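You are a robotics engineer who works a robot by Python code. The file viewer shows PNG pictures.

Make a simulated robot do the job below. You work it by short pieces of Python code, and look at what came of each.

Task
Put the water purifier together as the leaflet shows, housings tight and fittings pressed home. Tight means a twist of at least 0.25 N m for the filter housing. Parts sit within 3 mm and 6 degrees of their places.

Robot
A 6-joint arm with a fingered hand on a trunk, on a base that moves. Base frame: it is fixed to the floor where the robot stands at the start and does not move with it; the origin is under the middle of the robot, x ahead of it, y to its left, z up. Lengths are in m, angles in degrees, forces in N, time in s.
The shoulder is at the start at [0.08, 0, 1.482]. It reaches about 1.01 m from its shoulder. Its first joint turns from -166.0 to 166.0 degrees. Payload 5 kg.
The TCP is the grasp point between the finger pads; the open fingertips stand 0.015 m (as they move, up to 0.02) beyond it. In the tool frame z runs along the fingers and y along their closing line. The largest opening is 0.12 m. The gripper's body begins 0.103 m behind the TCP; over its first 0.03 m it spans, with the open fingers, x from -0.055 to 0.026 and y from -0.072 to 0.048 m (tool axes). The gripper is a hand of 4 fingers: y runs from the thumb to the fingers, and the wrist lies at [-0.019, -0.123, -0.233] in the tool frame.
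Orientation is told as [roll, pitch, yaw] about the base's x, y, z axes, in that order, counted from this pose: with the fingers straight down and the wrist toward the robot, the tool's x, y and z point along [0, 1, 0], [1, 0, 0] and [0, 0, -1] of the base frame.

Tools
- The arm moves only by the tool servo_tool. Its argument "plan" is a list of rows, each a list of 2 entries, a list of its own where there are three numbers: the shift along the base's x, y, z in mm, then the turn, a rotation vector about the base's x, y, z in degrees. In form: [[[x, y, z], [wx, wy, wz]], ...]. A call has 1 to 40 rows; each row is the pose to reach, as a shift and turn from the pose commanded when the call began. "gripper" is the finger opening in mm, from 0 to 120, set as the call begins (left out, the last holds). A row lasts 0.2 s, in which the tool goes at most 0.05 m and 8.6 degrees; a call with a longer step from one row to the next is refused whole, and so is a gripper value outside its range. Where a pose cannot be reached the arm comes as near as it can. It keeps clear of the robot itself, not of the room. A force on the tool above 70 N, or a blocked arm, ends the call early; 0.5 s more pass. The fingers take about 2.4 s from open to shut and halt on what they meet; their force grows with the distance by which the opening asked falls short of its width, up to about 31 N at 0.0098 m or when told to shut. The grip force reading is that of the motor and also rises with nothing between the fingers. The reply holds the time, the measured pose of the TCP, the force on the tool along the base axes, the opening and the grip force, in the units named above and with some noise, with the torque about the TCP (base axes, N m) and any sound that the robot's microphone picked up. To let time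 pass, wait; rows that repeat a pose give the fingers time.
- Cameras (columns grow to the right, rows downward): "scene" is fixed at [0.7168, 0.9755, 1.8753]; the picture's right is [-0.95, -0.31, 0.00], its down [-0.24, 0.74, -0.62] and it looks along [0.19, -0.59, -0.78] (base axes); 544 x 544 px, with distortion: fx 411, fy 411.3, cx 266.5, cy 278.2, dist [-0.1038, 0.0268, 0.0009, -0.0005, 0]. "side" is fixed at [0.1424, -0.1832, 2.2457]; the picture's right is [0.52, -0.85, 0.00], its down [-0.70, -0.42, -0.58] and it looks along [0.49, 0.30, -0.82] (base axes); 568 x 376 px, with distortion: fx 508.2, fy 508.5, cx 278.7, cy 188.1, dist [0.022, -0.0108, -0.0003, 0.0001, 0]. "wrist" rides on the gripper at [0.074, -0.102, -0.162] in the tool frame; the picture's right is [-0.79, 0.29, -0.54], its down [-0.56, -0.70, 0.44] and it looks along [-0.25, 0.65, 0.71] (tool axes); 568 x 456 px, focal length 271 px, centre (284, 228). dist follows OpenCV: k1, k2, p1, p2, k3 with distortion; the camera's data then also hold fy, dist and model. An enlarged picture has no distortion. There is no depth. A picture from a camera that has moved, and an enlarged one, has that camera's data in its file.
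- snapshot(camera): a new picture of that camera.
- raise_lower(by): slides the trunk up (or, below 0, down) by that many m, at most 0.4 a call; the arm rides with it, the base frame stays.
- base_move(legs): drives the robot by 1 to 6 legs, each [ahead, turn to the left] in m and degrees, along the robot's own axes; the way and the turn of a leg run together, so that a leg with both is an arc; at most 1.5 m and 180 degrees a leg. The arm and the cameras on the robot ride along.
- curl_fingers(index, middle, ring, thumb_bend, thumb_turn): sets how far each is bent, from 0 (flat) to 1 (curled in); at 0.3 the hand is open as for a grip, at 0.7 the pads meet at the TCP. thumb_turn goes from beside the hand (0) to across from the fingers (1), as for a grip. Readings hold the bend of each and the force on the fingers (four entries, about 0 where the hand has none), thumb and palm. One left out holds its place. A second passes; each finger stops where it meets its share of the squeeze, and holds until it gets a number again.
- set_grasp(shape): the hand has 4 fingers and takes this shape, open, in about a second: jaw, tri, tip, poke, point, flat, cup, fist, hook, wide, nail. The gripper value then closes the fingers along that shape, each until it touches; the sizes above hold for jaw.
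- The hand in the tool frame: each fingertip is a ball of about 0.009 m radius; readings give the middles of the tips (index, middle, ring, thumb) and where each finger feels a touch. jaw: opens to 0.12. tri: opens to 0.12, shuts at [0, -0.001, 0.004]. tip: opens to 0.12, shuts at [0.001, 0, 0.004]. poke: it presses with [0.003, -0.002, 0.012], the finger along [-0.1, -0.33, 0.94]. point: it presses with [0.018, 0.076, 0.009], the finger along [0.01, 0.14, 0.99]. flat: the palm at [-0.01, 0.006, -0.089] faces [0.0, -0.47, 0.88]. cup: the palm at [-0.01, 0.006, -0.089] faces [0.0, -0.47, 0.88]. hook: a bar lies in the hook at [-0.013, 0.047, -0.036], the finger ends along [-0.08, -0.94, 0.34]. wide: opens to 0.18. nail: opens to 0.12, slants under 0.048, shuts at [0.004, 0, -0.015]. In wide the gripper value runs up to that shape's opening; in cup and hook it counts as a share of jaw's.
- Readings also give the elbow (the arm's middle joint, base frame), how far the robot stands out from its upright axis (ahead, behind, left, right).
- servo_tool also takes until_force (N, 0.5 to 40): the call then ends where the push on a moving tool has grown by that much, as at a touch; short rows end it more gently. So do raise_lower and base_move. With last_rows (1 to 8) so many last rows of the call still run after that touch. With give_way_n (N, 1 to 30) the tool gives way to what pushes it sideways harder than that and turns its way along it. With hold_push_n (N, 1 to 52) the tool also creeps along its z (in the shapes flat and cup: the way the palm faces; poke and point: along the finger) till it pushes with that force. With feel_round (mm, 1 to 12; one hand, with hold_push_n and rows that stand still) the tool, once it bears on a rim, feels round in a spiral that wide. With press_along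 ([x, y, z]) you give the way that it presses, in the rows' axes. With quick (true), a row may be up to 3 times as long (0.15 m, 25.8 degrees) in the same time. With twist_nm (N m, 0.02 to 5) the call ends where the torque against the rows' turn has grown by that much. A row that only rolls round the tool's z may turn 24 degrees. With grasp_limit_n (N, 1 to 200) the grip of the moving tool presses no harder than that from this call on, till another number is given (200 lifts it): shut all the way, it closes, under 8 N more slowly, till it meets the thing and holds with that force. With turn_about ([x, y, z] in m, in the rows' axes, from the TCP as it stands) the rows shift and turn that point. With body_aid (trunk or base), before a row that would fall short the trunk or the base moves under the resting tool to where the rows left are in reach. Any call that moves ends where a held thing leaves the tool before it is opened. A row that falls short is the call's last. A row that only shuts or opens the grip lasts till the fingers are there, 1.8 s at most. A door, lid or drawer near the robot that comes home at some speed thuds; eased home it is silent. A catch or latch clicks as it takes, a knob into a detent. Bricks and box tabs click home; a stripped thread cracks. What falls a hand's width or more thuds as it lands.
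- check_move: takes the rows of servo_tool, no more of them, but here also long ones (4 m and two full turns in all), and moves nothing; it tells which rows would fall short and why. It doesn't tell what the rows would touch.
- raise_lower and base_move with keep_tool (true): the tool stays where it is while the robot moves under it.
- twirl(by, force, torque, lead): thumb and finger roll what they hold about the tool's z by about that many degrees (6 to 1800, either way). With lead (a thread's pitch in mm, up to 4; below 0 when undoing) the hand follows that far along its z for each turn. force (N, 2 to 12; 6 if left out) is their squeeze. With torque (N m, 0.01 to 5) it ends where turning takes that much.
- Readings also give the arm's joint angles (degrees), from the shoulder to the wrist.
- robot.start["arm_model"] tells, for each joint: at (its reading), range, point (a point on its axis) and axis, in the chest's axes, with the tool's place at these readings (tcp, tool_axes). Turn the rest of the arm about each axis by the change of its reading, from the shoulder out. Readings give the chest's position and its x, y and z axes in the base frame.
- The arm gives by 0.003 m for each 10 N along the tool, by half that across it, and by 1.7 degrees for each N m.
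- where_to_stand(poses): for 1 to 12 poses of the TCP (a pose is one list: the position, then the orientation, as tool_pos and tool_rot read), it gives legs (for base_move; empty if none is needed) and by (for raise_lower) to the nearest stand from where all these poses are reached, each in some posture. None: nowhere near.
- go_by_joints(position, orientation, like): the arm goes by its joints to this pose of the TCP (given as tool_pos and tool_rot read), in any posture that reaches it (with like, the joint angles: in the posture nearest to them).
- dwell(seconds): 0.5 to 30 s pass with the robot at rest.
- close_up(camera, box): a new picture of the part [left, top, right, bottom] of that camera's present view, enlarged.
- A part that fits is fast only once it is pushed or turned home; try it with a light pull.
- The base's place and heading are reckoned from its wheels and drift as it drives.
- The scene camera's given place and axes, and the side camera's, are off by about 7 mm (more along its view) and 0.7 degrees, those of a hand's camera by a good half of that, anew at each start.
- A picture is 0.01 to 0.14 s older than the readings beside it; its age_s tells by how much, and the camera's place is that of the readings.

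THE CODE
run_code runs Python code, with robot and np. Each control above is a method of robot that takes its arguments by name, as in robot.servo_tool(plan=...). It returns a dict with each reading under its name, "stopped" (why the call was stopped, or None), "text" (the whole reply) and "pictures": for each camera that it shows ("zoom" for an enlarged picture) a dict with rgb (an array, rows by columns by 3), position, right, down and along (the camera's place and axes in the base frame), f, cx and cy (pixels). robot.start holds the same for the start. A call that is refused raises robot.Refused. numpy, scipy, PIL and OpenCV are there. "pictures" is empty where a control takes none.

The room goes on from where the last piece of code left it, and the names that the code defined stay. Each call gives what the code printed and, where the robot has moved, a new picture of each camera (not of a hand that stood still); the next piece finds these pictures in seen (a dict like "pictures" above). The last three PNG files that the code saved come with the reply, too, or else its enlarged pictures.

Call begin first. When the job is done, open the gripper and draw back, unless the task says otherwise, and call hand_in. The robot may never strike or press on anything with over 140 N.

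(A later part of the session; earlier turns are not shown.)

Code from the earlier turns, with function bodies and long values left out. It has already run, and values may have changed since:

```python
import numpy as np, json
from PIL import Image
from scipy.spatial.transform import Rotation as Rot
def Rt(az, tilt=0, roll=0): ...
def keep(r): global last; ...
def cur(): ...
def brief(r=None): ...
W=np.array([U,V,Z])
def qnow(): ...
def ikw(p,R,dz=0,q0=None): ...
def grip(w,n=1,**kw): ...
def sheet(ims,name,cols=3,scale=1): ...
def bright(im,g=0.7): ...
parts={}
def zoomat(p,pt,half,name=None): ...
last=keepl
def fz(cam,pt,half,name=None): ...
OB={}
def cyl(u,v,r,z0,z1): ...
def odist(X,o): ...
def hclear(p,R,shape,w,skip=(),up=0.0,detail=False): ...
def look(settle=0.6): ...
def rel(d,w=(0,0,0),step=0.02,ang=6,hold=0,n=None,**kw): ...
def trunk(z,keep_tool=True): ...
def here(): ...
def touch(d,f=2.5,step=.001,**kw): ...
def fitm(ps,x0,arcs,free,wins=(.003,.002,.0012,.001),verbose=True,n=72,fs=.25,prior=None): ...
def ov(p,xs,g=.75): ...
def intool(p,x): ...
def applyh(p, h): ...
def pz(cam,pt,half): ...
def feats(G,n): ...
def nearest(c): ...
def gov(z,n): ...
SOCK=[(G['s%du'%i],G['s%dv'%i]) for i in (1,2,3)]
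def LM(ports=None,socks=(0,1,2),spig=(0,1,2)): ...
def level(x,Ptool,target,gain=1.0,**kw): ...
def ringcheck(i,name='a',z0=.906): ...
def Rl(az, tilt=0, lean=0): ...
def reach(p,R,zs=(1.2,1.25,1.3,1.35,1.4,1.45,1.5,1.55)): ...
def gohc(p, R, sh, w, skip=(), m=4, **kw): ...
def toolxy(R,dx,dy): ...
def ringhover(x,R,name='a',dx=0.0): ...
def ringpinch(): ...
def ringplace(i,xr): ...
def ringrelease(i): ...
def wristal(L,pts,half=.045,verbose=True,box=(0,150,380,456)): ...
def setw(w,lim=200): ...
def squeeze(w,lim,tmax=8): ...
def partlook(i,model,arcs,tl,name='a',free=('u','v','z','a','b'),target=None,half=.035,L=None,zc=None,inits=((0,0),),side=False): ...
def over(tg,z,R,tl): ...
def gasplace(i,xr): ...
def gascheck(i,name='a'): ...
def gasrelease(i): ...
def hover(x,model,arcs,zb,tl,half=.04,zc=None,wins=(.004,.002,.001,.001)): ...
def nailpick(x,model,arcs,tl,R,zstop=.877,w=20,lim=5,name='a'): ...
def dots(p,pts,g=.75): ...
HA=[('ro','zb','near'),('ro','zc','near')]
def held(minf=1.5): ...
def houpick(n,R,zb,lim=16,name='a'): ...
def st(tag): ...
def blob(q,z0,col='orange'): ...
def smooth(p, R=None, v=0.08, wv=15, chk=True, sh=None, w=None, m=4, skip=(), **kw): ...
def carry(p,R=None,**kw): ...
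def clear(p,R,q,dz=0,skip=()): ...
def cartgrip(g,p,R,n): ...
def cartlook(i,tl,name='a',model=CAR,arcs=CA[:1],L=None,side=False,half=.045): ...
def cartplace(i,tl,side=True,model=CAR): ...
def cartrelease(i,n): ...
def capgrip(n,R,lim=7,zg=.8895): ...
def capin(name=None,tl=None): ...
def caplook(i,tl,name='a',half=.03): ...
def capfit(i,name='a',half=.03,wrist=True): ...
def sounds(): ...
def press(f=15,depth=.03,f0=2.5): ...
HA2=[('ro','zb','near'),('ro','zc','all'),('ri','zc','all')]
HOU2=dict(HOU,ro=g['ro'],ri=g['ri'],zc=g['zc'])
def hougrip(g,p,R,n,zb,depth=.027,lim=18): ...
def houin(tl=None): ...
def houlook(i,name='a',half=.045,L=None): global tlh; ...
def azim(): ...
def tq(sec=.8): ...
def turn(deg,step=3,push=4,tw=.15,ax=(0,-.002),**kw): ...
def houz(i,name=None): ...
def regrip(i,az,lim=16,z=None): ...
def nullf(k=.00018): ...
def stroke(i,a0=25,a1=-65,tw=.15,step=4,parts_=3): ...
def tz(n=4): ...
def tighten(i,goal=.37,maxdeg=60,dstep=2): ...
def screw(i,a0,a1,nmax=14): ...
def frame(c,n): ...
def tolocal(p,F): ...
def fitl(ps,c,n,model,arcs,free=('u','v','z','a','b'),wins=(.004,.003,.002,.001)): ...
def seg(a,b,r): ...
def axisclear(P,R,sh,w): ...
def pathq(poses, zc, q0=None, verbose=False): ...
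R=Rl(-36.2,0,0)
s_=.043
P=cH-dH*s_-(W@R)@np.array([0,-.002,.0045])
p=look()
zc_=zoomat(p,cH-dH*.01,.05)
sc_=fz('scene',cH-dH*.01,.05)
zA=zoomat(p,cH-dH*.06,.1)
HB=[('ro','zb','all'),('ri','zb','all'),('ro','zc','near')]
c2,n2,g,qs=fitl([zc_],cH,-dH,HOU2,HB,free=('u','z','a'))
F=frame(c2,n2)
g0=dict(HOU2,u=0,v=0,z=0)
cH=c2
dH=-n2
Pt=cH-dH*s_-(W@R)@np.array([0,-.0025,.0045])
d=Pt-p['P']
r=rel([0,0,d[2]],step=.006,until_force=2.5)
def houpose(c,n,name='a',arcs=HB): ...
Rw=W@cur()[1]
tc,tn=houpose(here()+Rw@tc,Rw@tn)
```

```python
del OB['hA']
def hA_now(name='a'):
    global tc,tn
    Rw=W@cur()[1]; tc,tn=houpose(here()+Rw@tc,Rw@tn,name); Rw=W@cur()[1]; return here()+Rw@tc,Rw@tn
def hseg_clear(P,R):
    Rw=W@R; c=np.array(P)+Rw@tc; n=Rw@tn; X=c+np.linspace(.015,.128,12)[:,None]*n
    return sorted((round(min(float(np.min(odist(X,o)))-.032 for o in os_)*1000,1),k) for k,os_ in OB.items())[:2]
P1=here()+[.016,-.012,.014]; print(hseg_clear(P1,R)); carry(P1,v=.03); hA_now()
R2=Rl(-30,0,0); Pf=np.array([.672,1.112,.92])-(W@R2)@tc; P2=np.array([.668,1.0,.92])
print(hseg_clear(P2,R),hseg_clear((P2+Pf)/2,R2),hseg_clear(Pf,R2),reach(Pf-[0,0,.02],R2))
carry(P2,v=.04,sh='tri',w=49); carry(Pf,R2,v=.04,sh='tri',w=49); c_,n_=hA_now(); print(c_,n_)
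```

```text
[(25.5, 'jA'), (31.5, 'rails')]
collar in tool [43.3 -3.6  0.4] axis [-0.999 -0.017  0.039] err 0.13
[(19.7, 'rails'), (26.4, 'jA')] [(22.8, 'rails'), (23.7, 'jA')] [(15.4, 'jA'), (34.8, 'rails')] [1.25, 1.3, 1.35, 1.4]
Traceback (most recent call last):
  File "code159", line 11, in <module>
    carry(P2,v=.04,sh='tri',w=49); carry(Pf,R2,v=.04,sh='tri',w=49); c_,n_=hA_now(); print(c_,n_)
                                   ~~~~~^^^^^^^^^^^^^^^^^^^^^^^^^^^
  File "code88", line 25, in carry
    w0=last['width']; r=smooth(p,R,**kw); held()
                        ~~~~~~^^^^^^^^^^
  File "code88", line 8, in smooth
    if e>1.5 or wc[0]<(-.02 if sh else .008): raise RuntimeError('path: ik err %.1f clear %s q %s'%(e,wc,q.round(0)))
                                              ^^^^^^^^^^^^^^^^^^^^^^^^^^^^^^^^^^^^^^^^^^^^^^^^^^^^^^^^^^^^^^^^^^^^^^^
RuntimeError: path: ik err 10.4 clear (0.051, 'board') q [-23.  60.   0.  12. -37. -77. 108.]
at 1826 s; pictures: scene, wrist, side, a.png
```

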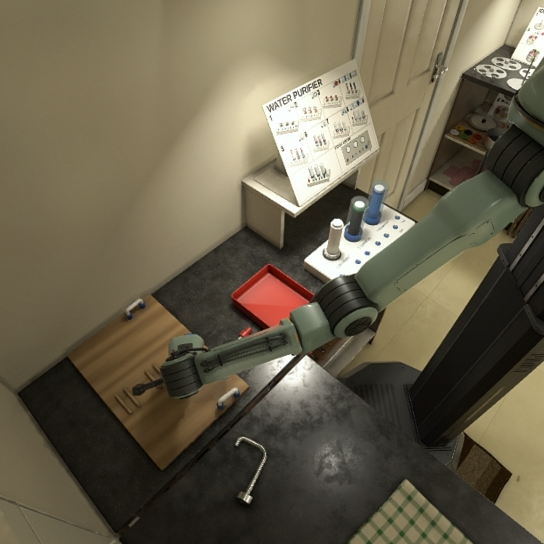

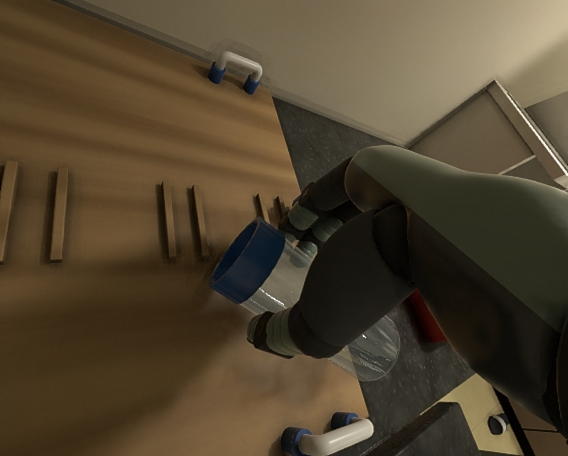

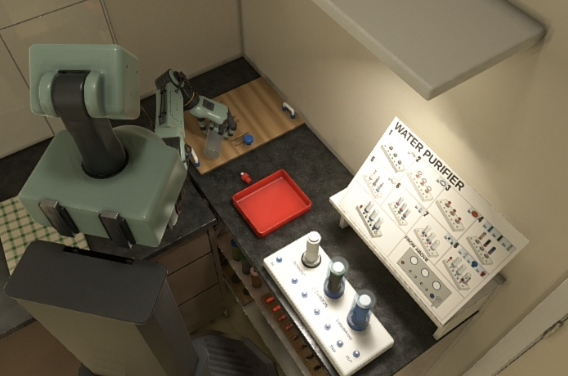

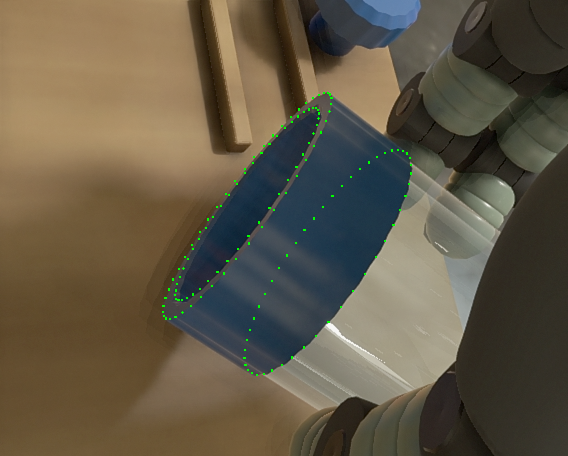

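```python
trunk(1.36); held()
R2=Rl(-28,0,1.5); Pf=np.array([.668,1.122,.92])-(W@R2)@tc
print(hseg_clear(Pf,R2),hseg_clear(Pf-[0,0,.02],R2))
carry(Pf,R2,v=.04,sh='tri',w=49); c_,n_=hA_now('b'); print(c_,n_)
rel([0,0,.906-c_[2]],step=.004); touch([0,0,-.012],f=2.5,step=.0007); keep(robot.dwell(seconds=.5)); brief()
c_,n_=hA_now('b'); print(c_,n_)
assert c_[2]<.9015
squeeze(0,5); grip(54,2,grasp_limit_n=200); keep(robot.dwell(seconds=1)); setw(66); keep(robot.dwell(seconds=1))
c_,n_=hA_now('a'); print(c_,n_)
```

```text
[(17.9, 'jA'), (35.6, 'rails')] [(14.4, 'jA'), (23.8, 'rails')]
collar in tool [42.9 -4.5  0.3] axis [-0.999  0.001  0.039] err 0.17
[0.6669 1.1211 0.9186] [-0.4674 -0.884  -0.0144]
t 1836.8 uvz [0.6502 1.0825 0.8995] rot [-1.7, 0.3, -53.6] F [-1.4, -1.2, 1.7] T [-0.01, -0.03, 0.01] w 0.0479 g 15.9 ff [8.7, 7.3, 0.1, 0.0, 16.1, 0.0] stop None
collar in tool [43.3 -4.   0.1] axis [-0.999 -0.012  0.042] err 0.16
[0.6669 1.1227 0.8981] [-0.4786 -0.8779 -0.0126]
t 1839.0 uvz [0.6503 1.0826 0.8997] rot [-1.8, 0.3, -53.6] F [0.0, 0.2, 1.0] T [0.02, 0.02, 0.04] w 0.0505 g 5.1 ff [3.8, 2.9, 0.0, 0.1, 6.4, 0.0] stop None
[[11.3, 32.0, 5.2], [0.1, -42.1, 3.3]]
collar in tool [43.6 -3.8 -0.1] axis [-0.999 -0.026  0.042] err 0.17
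[0.6674 1.1214 0.8997] [-0.4907 -0.8712 -0.0103]
at 1844 s; pictures: scene, wrist, side, b.png, a.png
```

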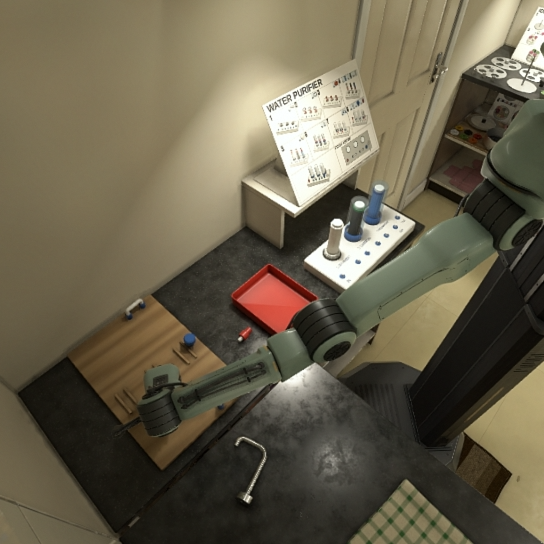

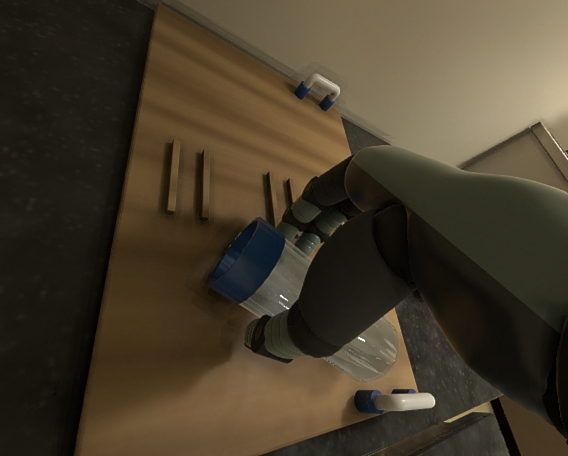

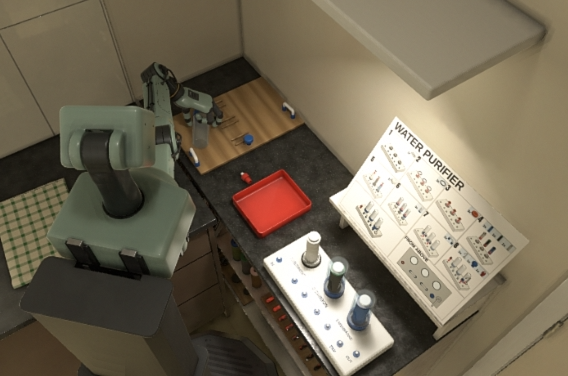

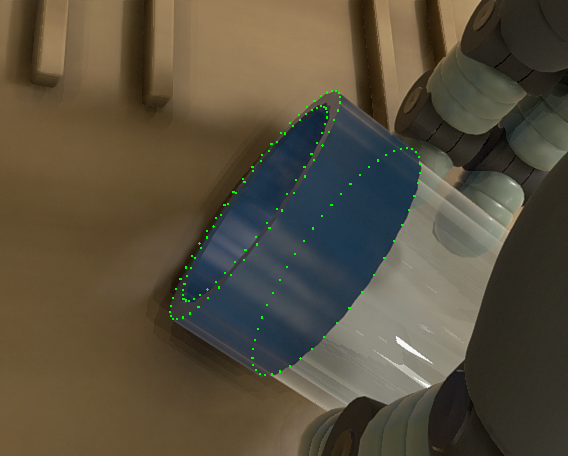

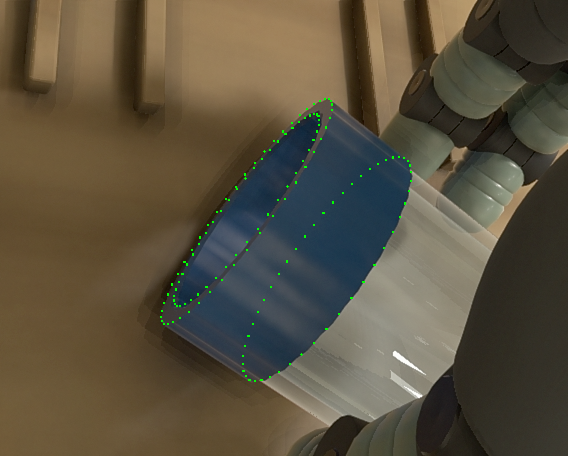

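```python
cH=np.array([c_[0],c_[1],.8987]); dH=-n_*[1,1,0]; dH/=np.linalg.norm(dH); azH=np.degrees(np.arctan2(dH[1],dH[0])); print(cH,azH)
rel([0,0,.06],step=.01)
OB['hA']=[seg(cH-dH*.02,cH-dH*.12,.029)]
for th in (35,45):
    s_=.062; R1=Rl(azH+90,0,th); P=cH-dH*s_-(W@R1)@np.array([0,-.003,.0045]); Pu=np.array([.68,1.06,1.02])
    print(th,reach(P,R1),hclear(P,R1,'tri',68,skip=('hA','rails'),up=.08,detail=True),axisclear(P,R1,'tri',48))
    print('  approach',*pathq([(here(),cur()[1]),(Pu,Rl(20,0,0)),(Pu,Rl(100,0,10)),(P+[0,0,.09],R1),(P,R1)],1.36,qnow()))
    Rf=Rl(35,0,th-90); Pf=np.array([.66,1.08,.8697+s_])
    print('  upright',*pathq([(P,R1),(P+[0,0,.09],R1),(Pu,Rl(100,0,0)),(Pu,Rf),(Pf,Rf)],1.36),hclear(Pf,Rf,'tri',68,skip=('hA',),detail=True))
```

```text
[0.6674 1.1214 0.8987] 60.61253198259554
35 [1.2, 1.25, 1.3, 1.35, 1.4, 1.45, 1.5, 1.55] [('board', 14.0), ('top', 26.0), ('jA', 57.0)] 6.8
  approach 0.0 [ -23.   34.    0.   53.  -38. -102. -111.] [ -2.  53.   0.  87.  44. -84.  76.] 12.0 (0.03, 'board')
  upright 0.0 [  -3.   25.    0.   70.   29.  -94. -106.] [  5.  49.   0.  88.  44. -55.  27.] 9.0 (0.05, 'board') [('board', 41.0), ('rails', 42.5), ('top', 53.0)]
45 [1.2, 1.25, 1.3, 1.35, 1.4, 1.45, 1.5, 1.55] [('board', 12.6), ('top', 24.6), ('jA', 42.5)] 5.7
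  approach 0.0 [ -23.   28.    0.   53.  -38. -102. -118.] [ -1.  53.   0.  88.  48. -77.  76.] 12.0 (0.027, 'board')
  upright 0.0 [  -3.   27.    0.   70.   29.  -94. -113.] [  2.  49.   0.  90.  47. -61.  28.] 9.0 (0.057, 'board') [('board', 41.7), ('rails', 47.1), ('top', 53.7)]
at 1845 s; pictures: scene, wrist, side
```

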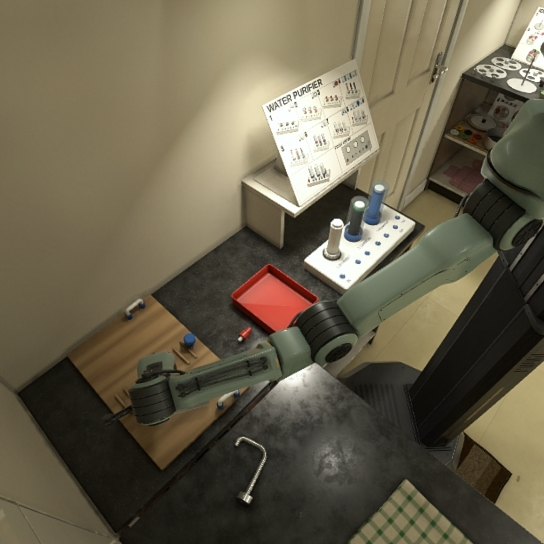

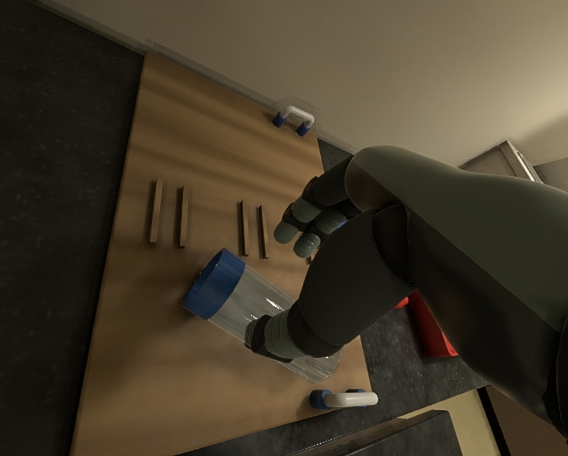

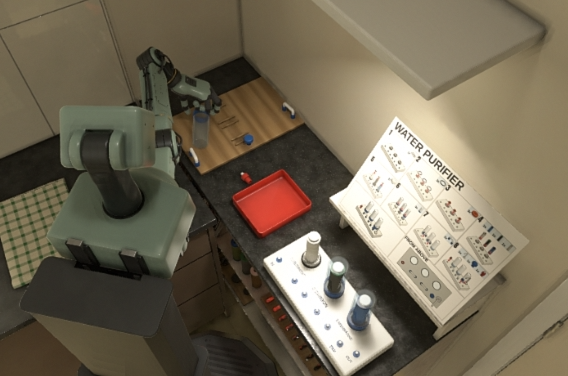

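```python
th=35; R1=Rl(azH+90,0,th); P=cH-dH*s_-(W@R1)@np.array([0,-.003,.0045])
smooth(Pu,Rl(20,0,0),wv=25,sh='tri',w=66); smooth(Pu,Rl(100,0,10),wv=25,sh='tri',w=66); setw(68)
smooth(P+[0,0,.09],R1,wv=25,sh='tri',w=68); smooth(P+[0,0,.055],R1,sh='tri',w=68)
p=look(); zc_=zoomat(p,cH-dH*.01,.05); sc_=fz('scene',cH-dH*.01,.05); zA=zoomat(p,cH-dH*.06,.1)
c2,n2,g,qs=fitl([zc_],cH,-dH,HOU2,HA2,free=('u','z','a'))
print(c2,n2,np.degrees(np.arctan2(-n2[1],-n2[0])),g['err'])
F=frame(c2,n2); g0=dict(HOU2,u=0,v=0,z=0)
sheet([ov(tolocal(q,F),[(g0,HA2+[('rt','zt')])]) for q in (zc_,sc_,zA)],'a',3,.85); brief()
```

```text
[0.6673 1.1241 0.8987] [-0.4888 -0.8724  0.    ] 60.737399367787496 0.25233165969127963
t 1857.5 uvz [0.6324 1.0664 0.9567] rot [-35.3, 0.2, 124.8] F [0.2, -0.5, 0.5] T [-0.02, 0.0, 0.01] w 0.0682 g 0.1 ff [0.1, 0.1, 0.0, 0.1, 0.0, 0.0] stop None
at 1858 s; pictures: scene, wrist, side, a.png
```

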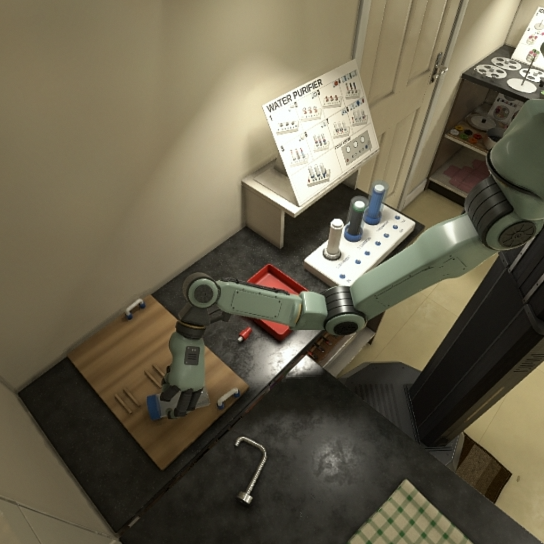

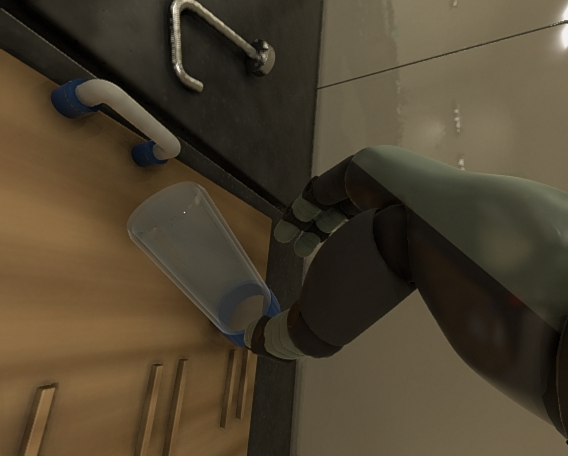

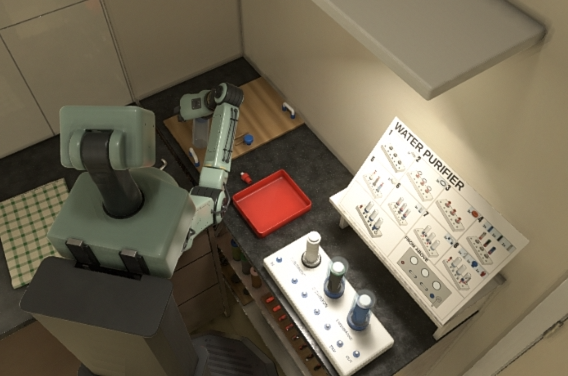

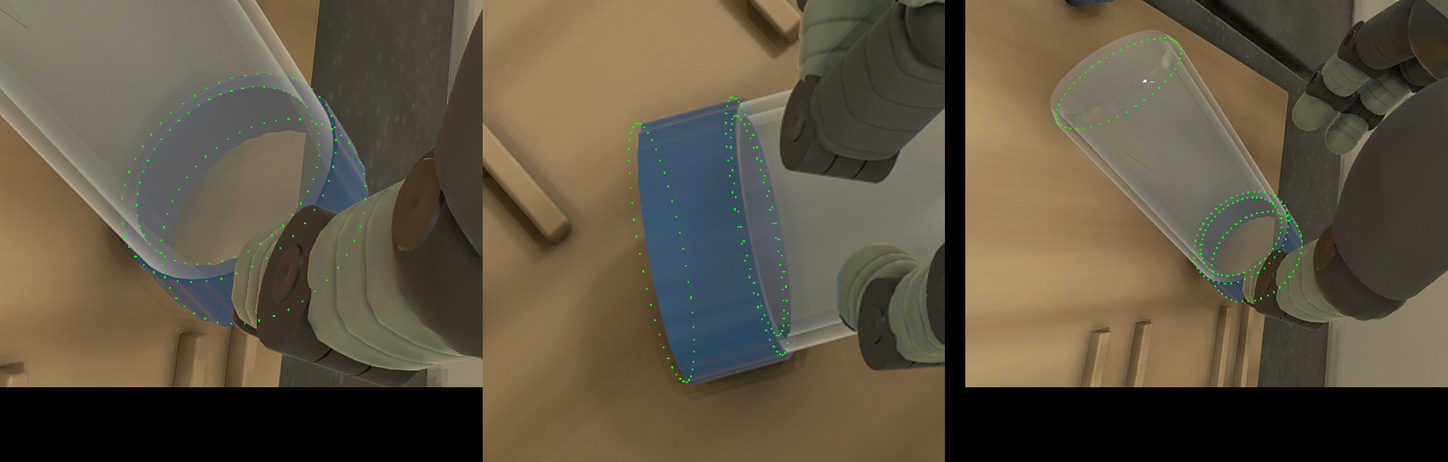

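```python
zJ1=zoomat(p,(.553,.967,.89),.045); zF1=zoomat(p,(.41,1.05,.865),.09); zF1b=zoomat(p,(.36,1.097,.875),.035)
cH=(c2+cH)/2; Pt=cH-dH*s_-(W@R1)@np.array([0,-.003,.0045])-[0,0,.0005]
d=Pt-p['P']; print(d*1000)
rel([d[0],d[1],0],n=1); r=rel([0,0,d[2]],step=.006,until_force=2.5); brief(); assert not r['stopped']
squeeze(0,4); squeeze(0,10); squeeze(0,16); print(last['touch'])
tc,tn=houpose(cH,-dH,None,HA2)
rel([0,0,.006],step=.002); keep(robot.dwell(seconds=2)); held(); brief()
def hA_now(name='a'):
    global tc,tn
    Rw=W@cur()[1]; tc,tn=houpose(here()+Rw@tc,Rw@tn,name,HA2); Rw=W@cur()[1]; return here()+Rw@tc,Rw@tn
print(hA_now()); sheet([bright(zJ1['rgb']),bright(zF1['rgb']),bright(zF1b['rgb'])],'b',3,.85)
```

```text
[  0.803    1.1179 -56.5293]
t 1860.7 uvz [0.6326 1.0676 0.9009] rot [-35.3, 0.2, 124.8] F [0.6, 0.1, 1.0] T [-0.01, -0.01, 0.01] w 0.0682 g 0.1 ff [0.1, 0.0, 0.0, 0.0, 0.0, 0.0] stop None
t 1862.5 uvz [0.6328 1.0677 0.901 ] rot [-35.3, 0.2, 124.8] F [0.0, -0.1, 1.1] T [0.03, -0.02, 0.0] w 0.0516 g 4.5 ff [2.1, 2.8, 0.1, 0.0, 4.7, 0.0] stop None
[[10.7, 30.9, 5.0], [-0.7, -41.3, 2.4]]
t 1863.7 uvz [0.6328 1.0677 0.901 ] rot [-35.4, 0.2, 124.9] F [0.0, 0.5, -0.7] T [-0.02, 0.02, 0.0] w 0.0501 g 10.3 ff [4.9, 5.7, 0.0, 0.0, 10.3, 0.0] stop None
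[[10.9, 30.3, 5.1], [1.6, -40.0, 3.4]]
t 1864.8 uvz [0.6329 1.0678 0.9009] rot [-35.5, 0.2, 124.9] F [-0.6, -0.9, -1.3] T [0.01, 0.0, 0.0] w 0.0493 g 16.5 ff [7.0, 8.1, 0.1, 0.0, 15.3, 0.1] stop None
[[11.4, 29.6, 3.7], [1.6, -40.0, 3.4]]
[[0.0107, 0.0239, 0.0016], [-0.0106, 0.0254, 0.0046], None, [0.0012, -0.0318, 0.003]]
collar in tool [-51.   -3.7  38.5] axis [ 0.85  -0.038 -0.526] err 0.24
t 1868.2 uvz [0.6334 1.068  0.907 ] rot [-35.5, 0.2, 124.9] F [-0.4, 0.8, -0.7] T [-0.01, 0.0, 0.01] w 0.0493 g 15.7 ff [7.0, 8.2, 0.1, 0.0, 15.2, 0.1] stop None
collar in tool [-51.6  -2.4  40.2] axis [ 0.859 -0.113 -0.5  ] err 0.2
(array([0.6676, 1.1238, 0.9043]), array([-0.3868, -0.9177, -0.091 ]))
at 1869 s; pictures: scene, wrist, side, a.png, b.png
```

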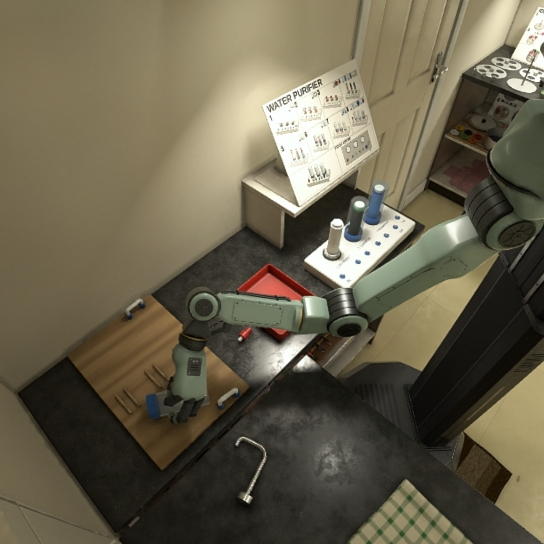

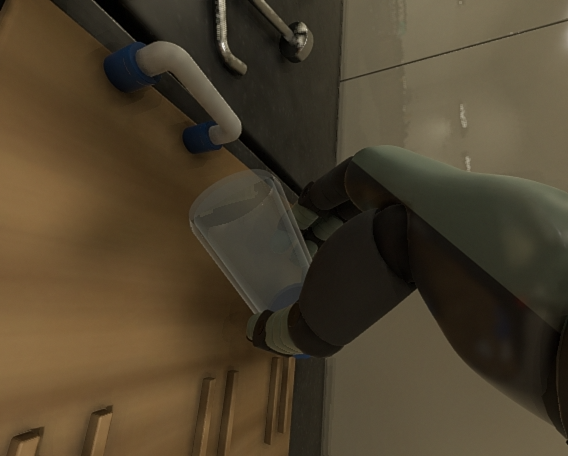

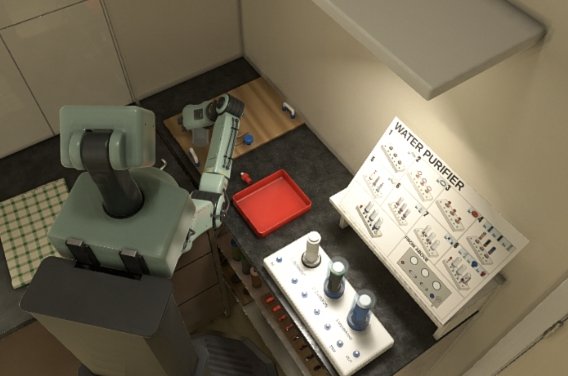

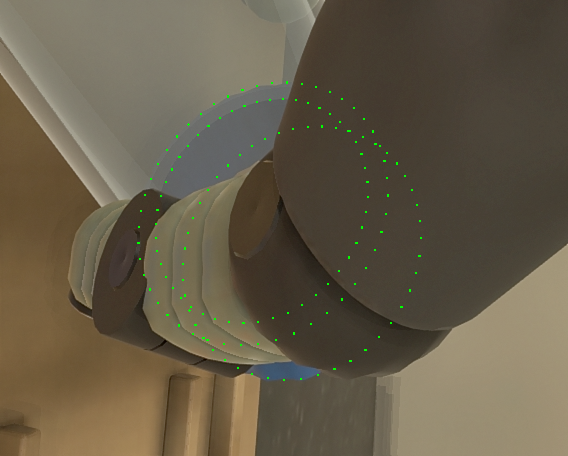

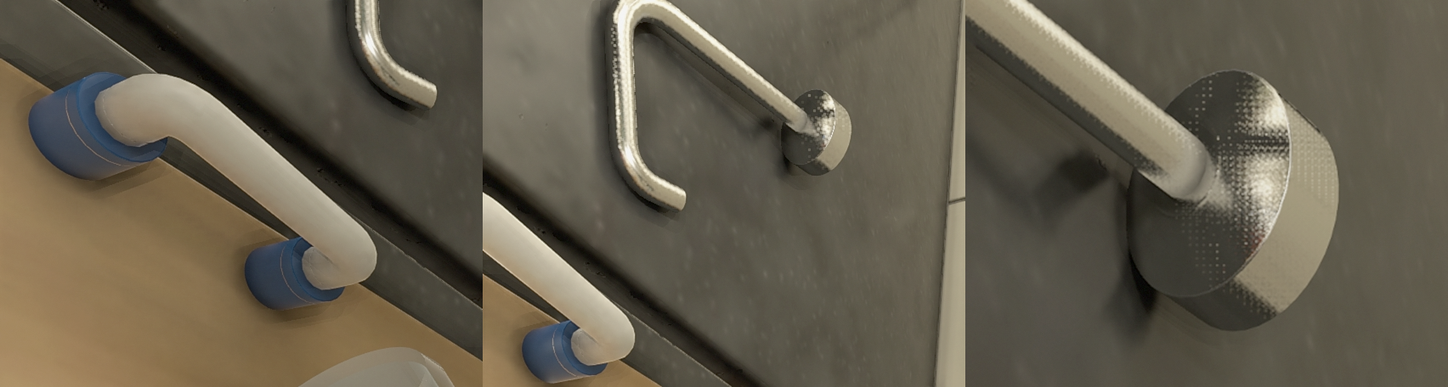

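```python
del OB['hA']
tc=np.array([-.051,-.0035,.039]); tn=np.array([.819,0,-.574]); ims=[look()['rgb']]
Pu=np.array([.665,1.085,.965])
carry(here()+[.01,.005,.04],v=.03); ims.append(look()['rgb'])
carry(Pu,Rl(100,0,0),v=.04,wv=12,sh='tri',w=49); ims.append(look()['rgb'])
Rf=Rl(40,0,-55); carry(Pu,Rf,wv=12,sh='tri',w=49); ims.append(look()['rgb']); brief()
sheet([bright(i[120:400,150:400]) for i in ims],'b',4,1.3)
def upfit(name='a'):
    Rw=W@cur()[1]; c=here()+Rw@tc; n=Rw@tn; m=c+n*.07
    ps=[fz('scene',m,.09),fz('side',m,.09),zoomat(look(),m+n*.04,.07)]
    g=dict(HOU2,u=c[0],v=c[1],z=c[2],a=n[0]/n[2],b=n[1]/n[2]); print('pred',c,n)
    sheet([ov(q,[(g,HA2+[('rt','zt')])]) for q in ps],name,3,.9); return ps,g
ps,g=upfit()
```

```text
width changed 0.0489 0.0474
t 1886.4 uvz [0.6657 1.086  0.965 ] rot [54.8, 0.0, 14.5] F [1.0, 1.4, -0.5] T [-0.01, -0.01, 0.01] w 0.048 g 15.9 ff [7.0, 8.8, 0.0, 0.0, 16.1, 0.1] stop None
pred [0.6614 1.0856 0.9008] [-0.002   0.0023  1.0001]
at 1887 s; pictures: scene, wrist, side, b.png, a.png
```

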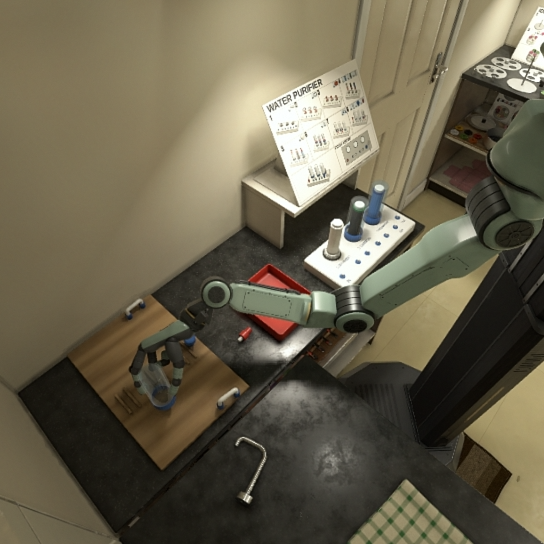

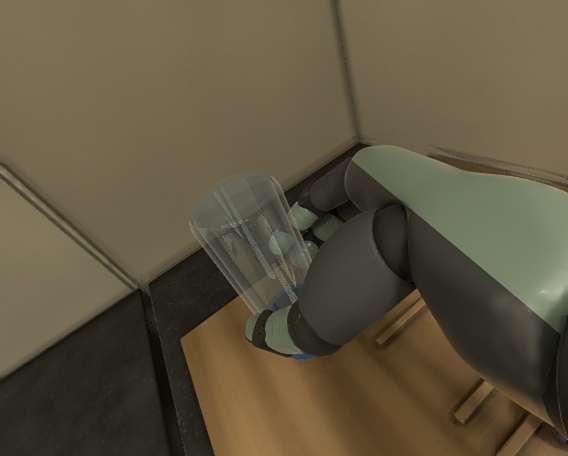

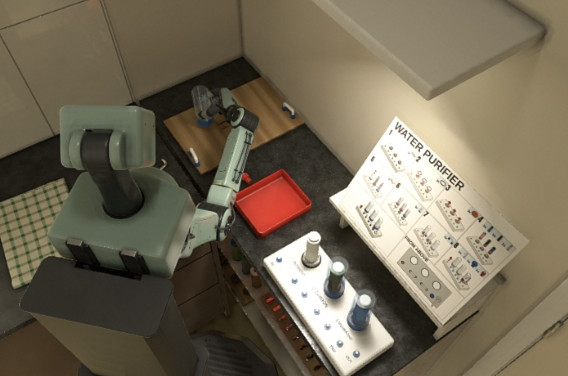

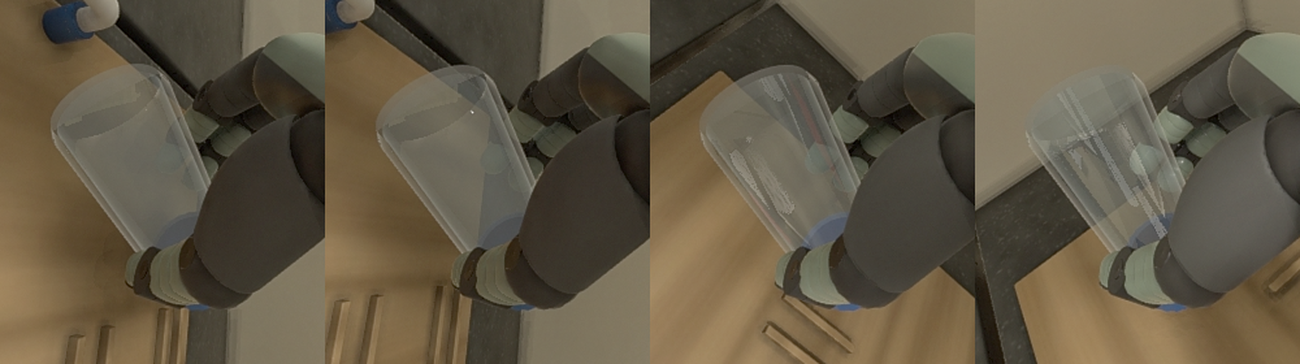

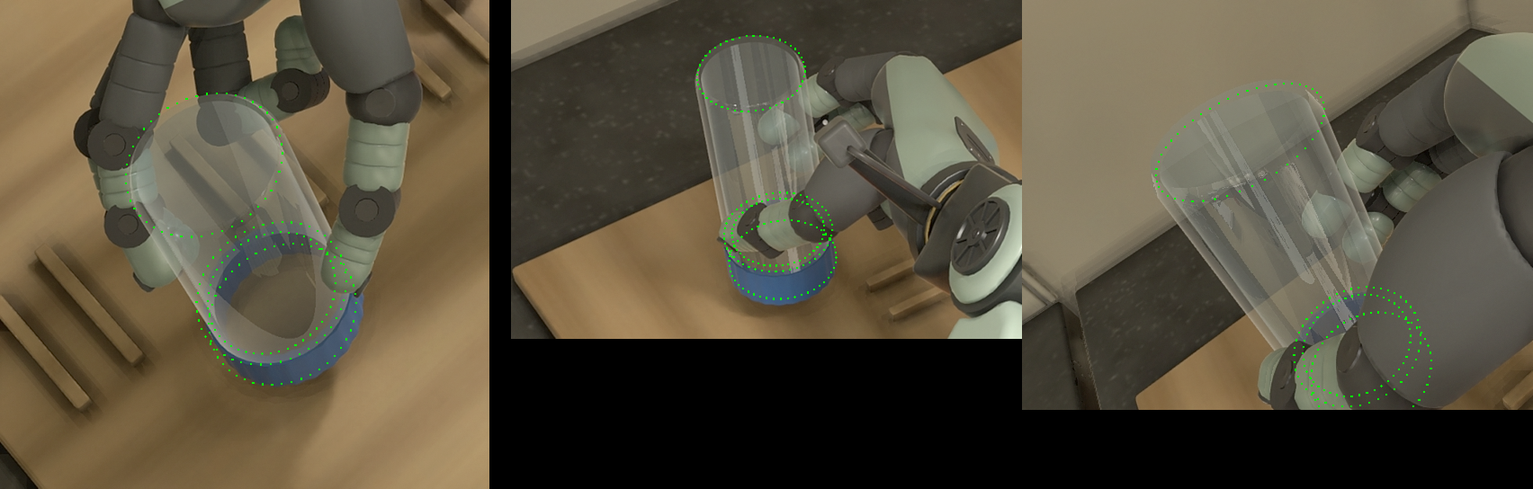

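```python
HT=HA2+[('rt','zt','far')]
g=fitm(ps[:2],g,HT,['u','v','z','a','b'],wins=(.005,.003,.002,.001)); print(np.degrees([g['a'],g['b']]))
sheet([ov(q,[(g,HT)]) for q in ps],'b',3,.9)
assert np.hypot(g['a'],g['b'])<.07
level(g,here(),(.655,1.09,.878)); held()
touch([0,0,-.014],f=2.5,step=.0007); keep(robot.dwell(seconds=.5)); brief(); assert last['stopped'] is None
m=(.655,1.09,.94); ps=[fz('scene',m,.09),fz('side',m,.09)]
g=fitm(ps,dict(HOU2,u=.655,v=1.09,z=.8697,a=0,b=0),HT,['u','v','z','a','b'],wins=(.005,.003,.002,.001)); print(np.degrees([g['a'],g['b']]))
sheet([ov(q,[(g,HT)]) for q in ps],'a',3,.9)
```

```text
{'ro': 0.0295, 'rt': 0.0278, 'zb': 0.0, 'zc': 0.0219, 'zt': 0.14, 'a': 0.0035, 'b': 0.0337, 'ri': 0.0251, 'u': 0.6602, 'v': 1.0833, 'z': 0.8989, 'err': 0.3175, 'n': 324.0}
[0.2022 1.9313]
level [ 1.9 -0.2  0. ] [ -5.4   4.5 -20.8]
t 1892.8 uvz [0.6579 1.0895 0.9355] rot [56.2, -1.4, 14.5] F [0.0, 1.2, 0.6] T [-0.03, 0.02, 0.0] w 0.0481 g 16.1 ff [7.0, 8.5, 0.0, 0.0, 15.9, 0.0] stop None
{'ro': 0.0295, 'rt': 0.0278, 'zb': 0.0, 'zc': 0.0219, 'zt': 0.14, 'a': 0.0096, 'b': -0.0142, 'ri': 0.0251, 'u': 0.6542, 'v': 1.0895, 'z': 0.8687, 'err': 0.2683, 'n': 346.0}
[ 0.5476 -0.813 ]
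at 1893 s; pictures: scene, wrist, side, b.png, a.png
```

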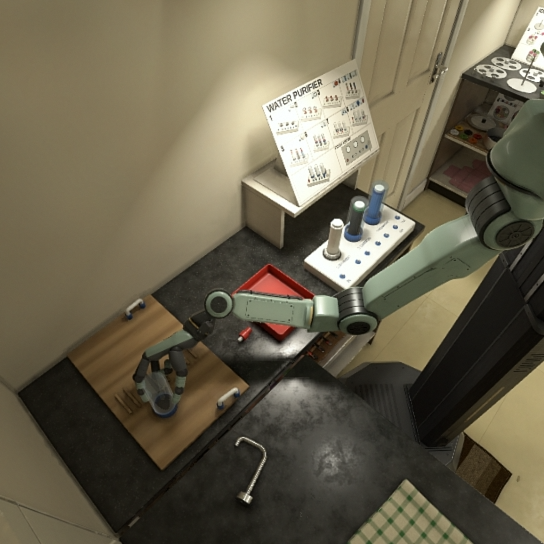

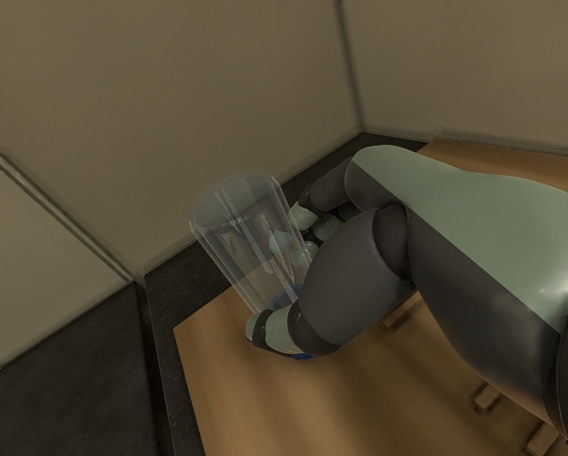

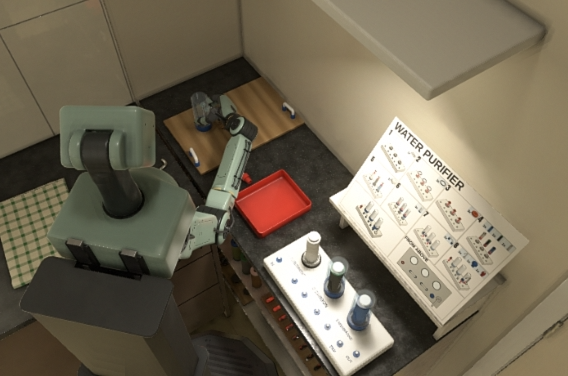

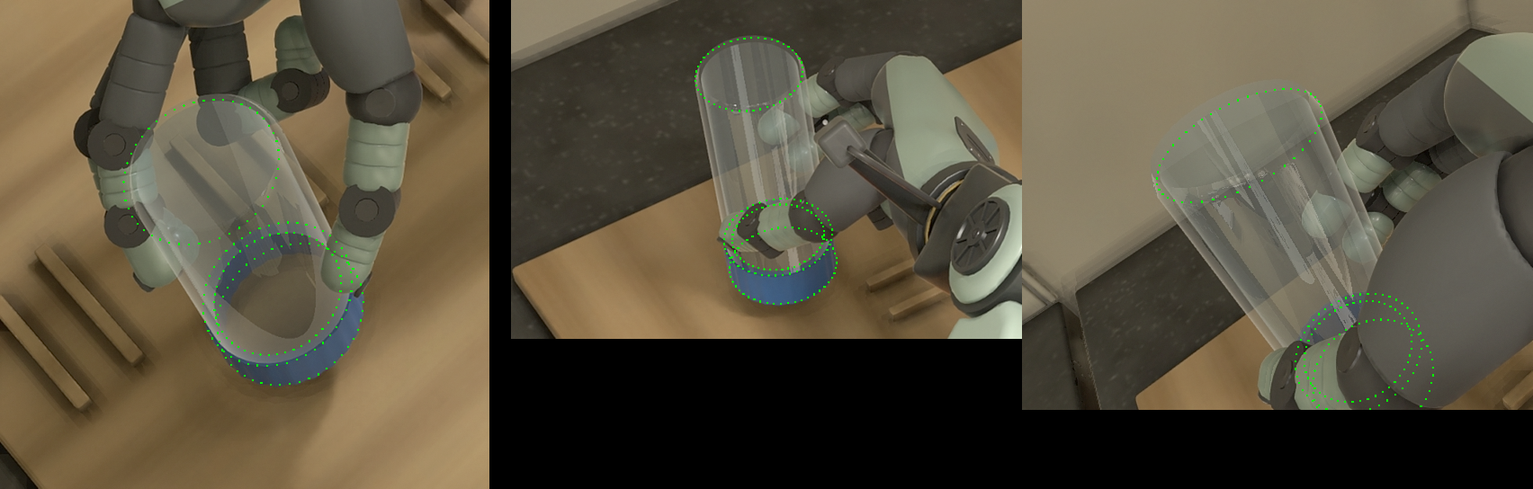

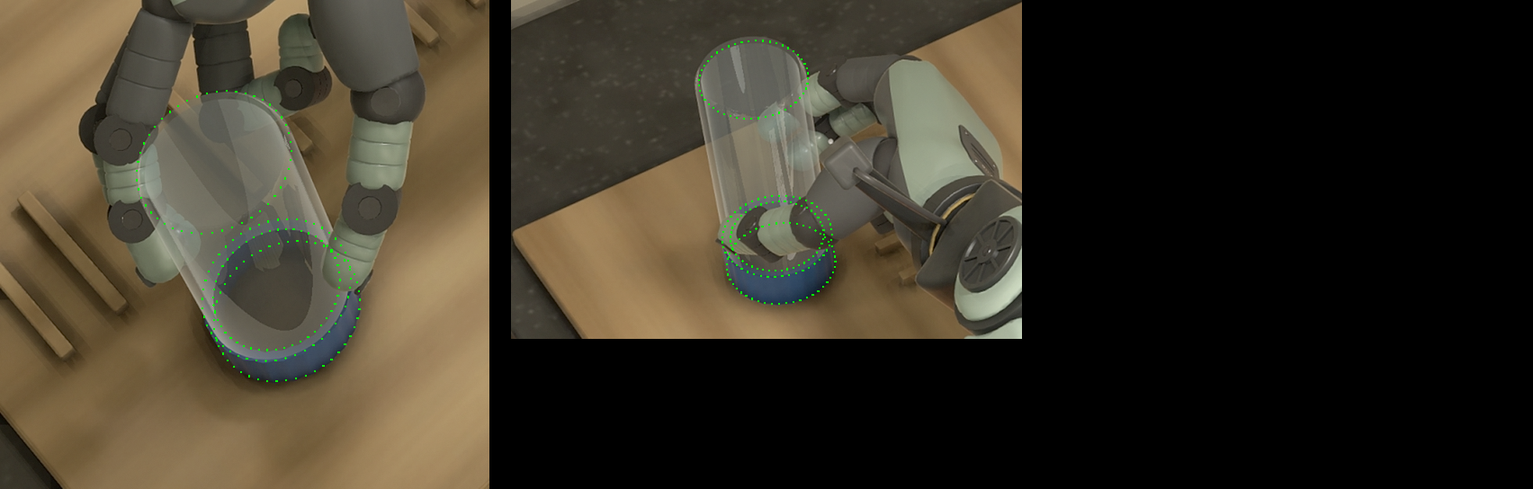

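```python
squeeze(0,6); grip(54,2,grasp_limit_n=200); setw(74)
parts['hA']=dict(u=.6545,v=1.0895); OB['hA']=[cyl(.6545,1.0895,.0285,.869,1.013)]
Rw=W@cur()[1]; smooth(here()-Rw[:,2]*.07,sh='tri',w=74,v=.05,m=3)
smooth(here()+[0,0,.09],sh='tri',w=74)
x=parts['hA']; zb=.8697; R=Rt(40); setw(70)
smooth((x['u'],x['v'],1.07),R,wv=20,sh='tri',w=70); smooth((x['u'],x['v'],1.04),R,sh='tri',w=70)
p=look(); z=zoomat(p,(x['u'],x['v'],zb+.07),.075); z2=zoomat(p,(x['u'],x['v'],zb+.01),.04)
g=fitm([z2],dict(HOU2,u=x['u'],v=x['v'],z=zb),HA2,['u','v'])
sheet([ov(z,[(g,HA+[('rt','zt')])]),ov(z2,[(g,HA2)])],'a',2,.8); print(intool(p,g)*1000)
```

```text
t 1894.0 uvz [0.6579 1.0894 0.9358] rot [56.2, -1.4, 14.5] F [-0.4, 0.3, 1.0] T [-0.04, 0.03, -0.02] w 0.0498 g 6.5 ff [3.2, 4.6, 0.0, 0.1, 7.8, 0.1] stop None
[[11.7, 29.1, 4.1], [-0.1, -41.2, 4.6]]
{'ro': 0.0295, 'rt': 0.0278, 'zb': 0.0, 'zc': 0.0219, 'zt': 0.14, 'a': 0.0, 'b': 0.0, 'ri': 0.0251, 'u': 0.655, 'v': 1.0889, 'z': 0.8697, 'err': 0.1438, 'n': 150.0}
[ -0.5416  -0.1442 170.387 ]
at 1907 s; pictures: scene, wrist, side, a.png
```

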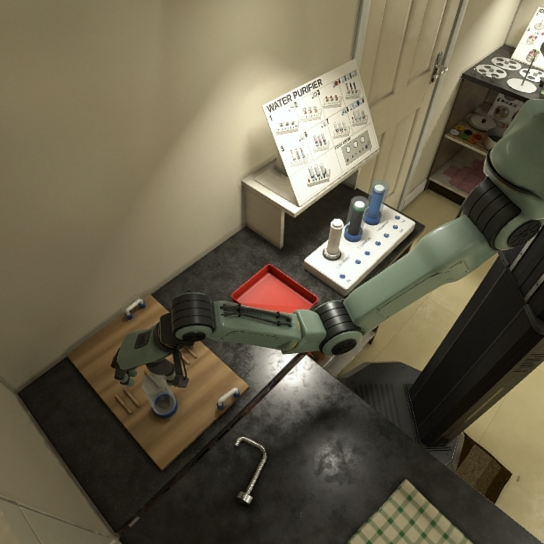

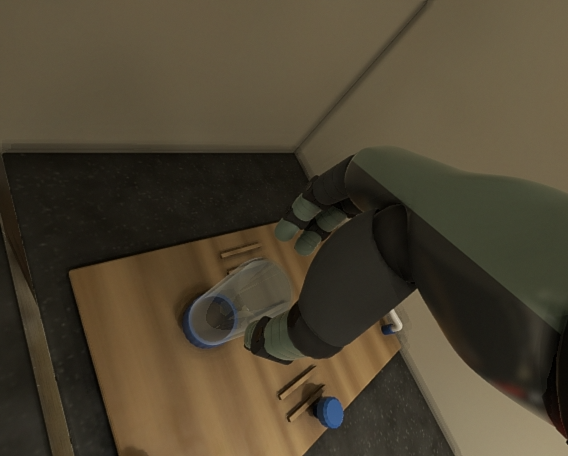

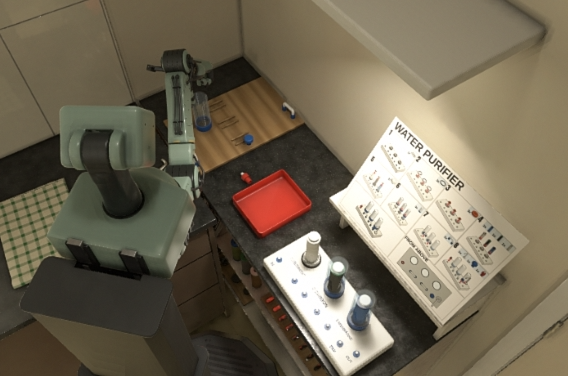

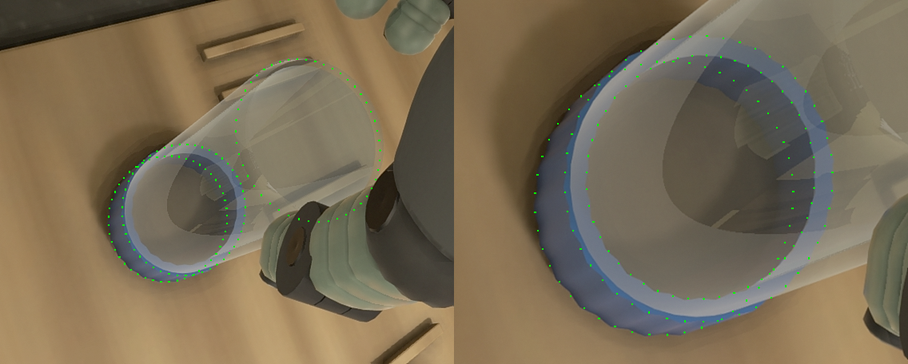

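```python
tlh=hougrip(g,p,R,'hA',zb)
carry((here()[0],here()[1],1.01),v=.04); houin()
carry((.67,1.0,1.04),v=.06); houin()
trunk(1.48); held()
carry((.70,.85,1.045),Rt(25),v=.06,sh='tri',w=48); houin()
trunk(1.555); held()
carry((.70,.64,1.06),Rt(5),v=.06,sh='tri',w=48)
carry((.69,.60,1.172),Rt(0),v=.06,sh='tri',w=48); tlh=houin()
R=Rt(-8); t=over(SOCK[0],1.054,R,tlh)
carry(t,R,v=.06,sh='tri',w=48)
xs,xj=houlook(0,'b'); print(qnow())
```

```text
corr [  1.    0.3 -54.9]
t 1912.4 uvz [0.6557 1.0901 0.9849] rot [0.0, -0.1, 14.3] F [-1.1, 0.5, 0.2] T [0.01, -0.04, -0.01] w 0.0507 g 4.2 ff [1.8, 1.6, 0.0, 0.0, 3.9, 0.1] stop None
[[11.6, 32.3, 5.3], [-0.4, -37.7, 2.6]]
t 1913.5 uvz [0.6558 1.09   0.9849] rot [0.0, -0.1, 14.3] F [0.0, -0.1, 1.6] T [0.02, -0.01, 0.01] w 0.049 g 10.4 ff [5.1, 4.5, 0.0, 0.0, 9.8, 0.0] stop None
[[11.6, 32.3, 5.3], [-0.6, -37.4, 3.6]]
t 1915.1 uvz [0.6557 1.09   0.9849] rot [0.0, -0.1, 14.3] F [0.2, 0.6, 1.9] T [0.03, -0.06, -0.03] w 0.0464 g 17.9 ff [8.6, 8.1, 0.1, 0.1, 17.2, 0.0] stop None
[[11.0, 31.2, 5.5], [-0.4, -37.8, 3.7]]
[[0.0094, 0.0253, 0.0047], [-0.0092, 0.0259, 0.0043], None, [-0.0002, -0.0303, 0.0042]]
bottom in tool [ -0.0644  -1.8984 115.1184] 0.15123542806231072
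t 1918.5 uvz [0.6556 1.0886 0.9898] rot [0.0, 0.0, 14.3] F [0.1, -0.3, -1.3] T [0.04, 0.0, 0.03] w 0.0463 g 17.9 ff [8.9, 8.1, 0.0, 0.1, 17.2, 0.0] stop None
lifted [ -0.1127  -2.1946 115.1093] 0.137219948569786
in tool [ -0.2  -1.9 115.7] 0.16 w 0.0463 [8.9, 8.1, 0.0, 0.0, 17.3, 0.1]
in tool [  0.6  -2.  115.4] 0.15 w 0.0468 [10.6, 9.2, 0.0, 0.0, 17.9, 0.0]
in tool [  0.6  -1.9 115.6] 0.15 w 0.0468 [10.5, 9.1, 0.1, 0.1, 17.9, 0.1]
in tool [  1.5  -1.3 115.6] 0.18 w 0.0469 [9.0, 7.8, 0.0, 0.1, 17.0, 0.1]
  view off [2.54 2.33] 0.17 165
  view off [0.63 1.89] 0.2 175
  view off [-0.23  1.55] 0.15 157
  joint [2.4  2.36] z 1.055 0.22 pred [2.1 2.2] 1.0548 tool-axis off [0.8 0.7]
[  55.5   -0.6    0.   145.4    1.6 -107.8   -1.4]
at 1944 s; pictures: scene, wrist, side, a.png, b.png
```

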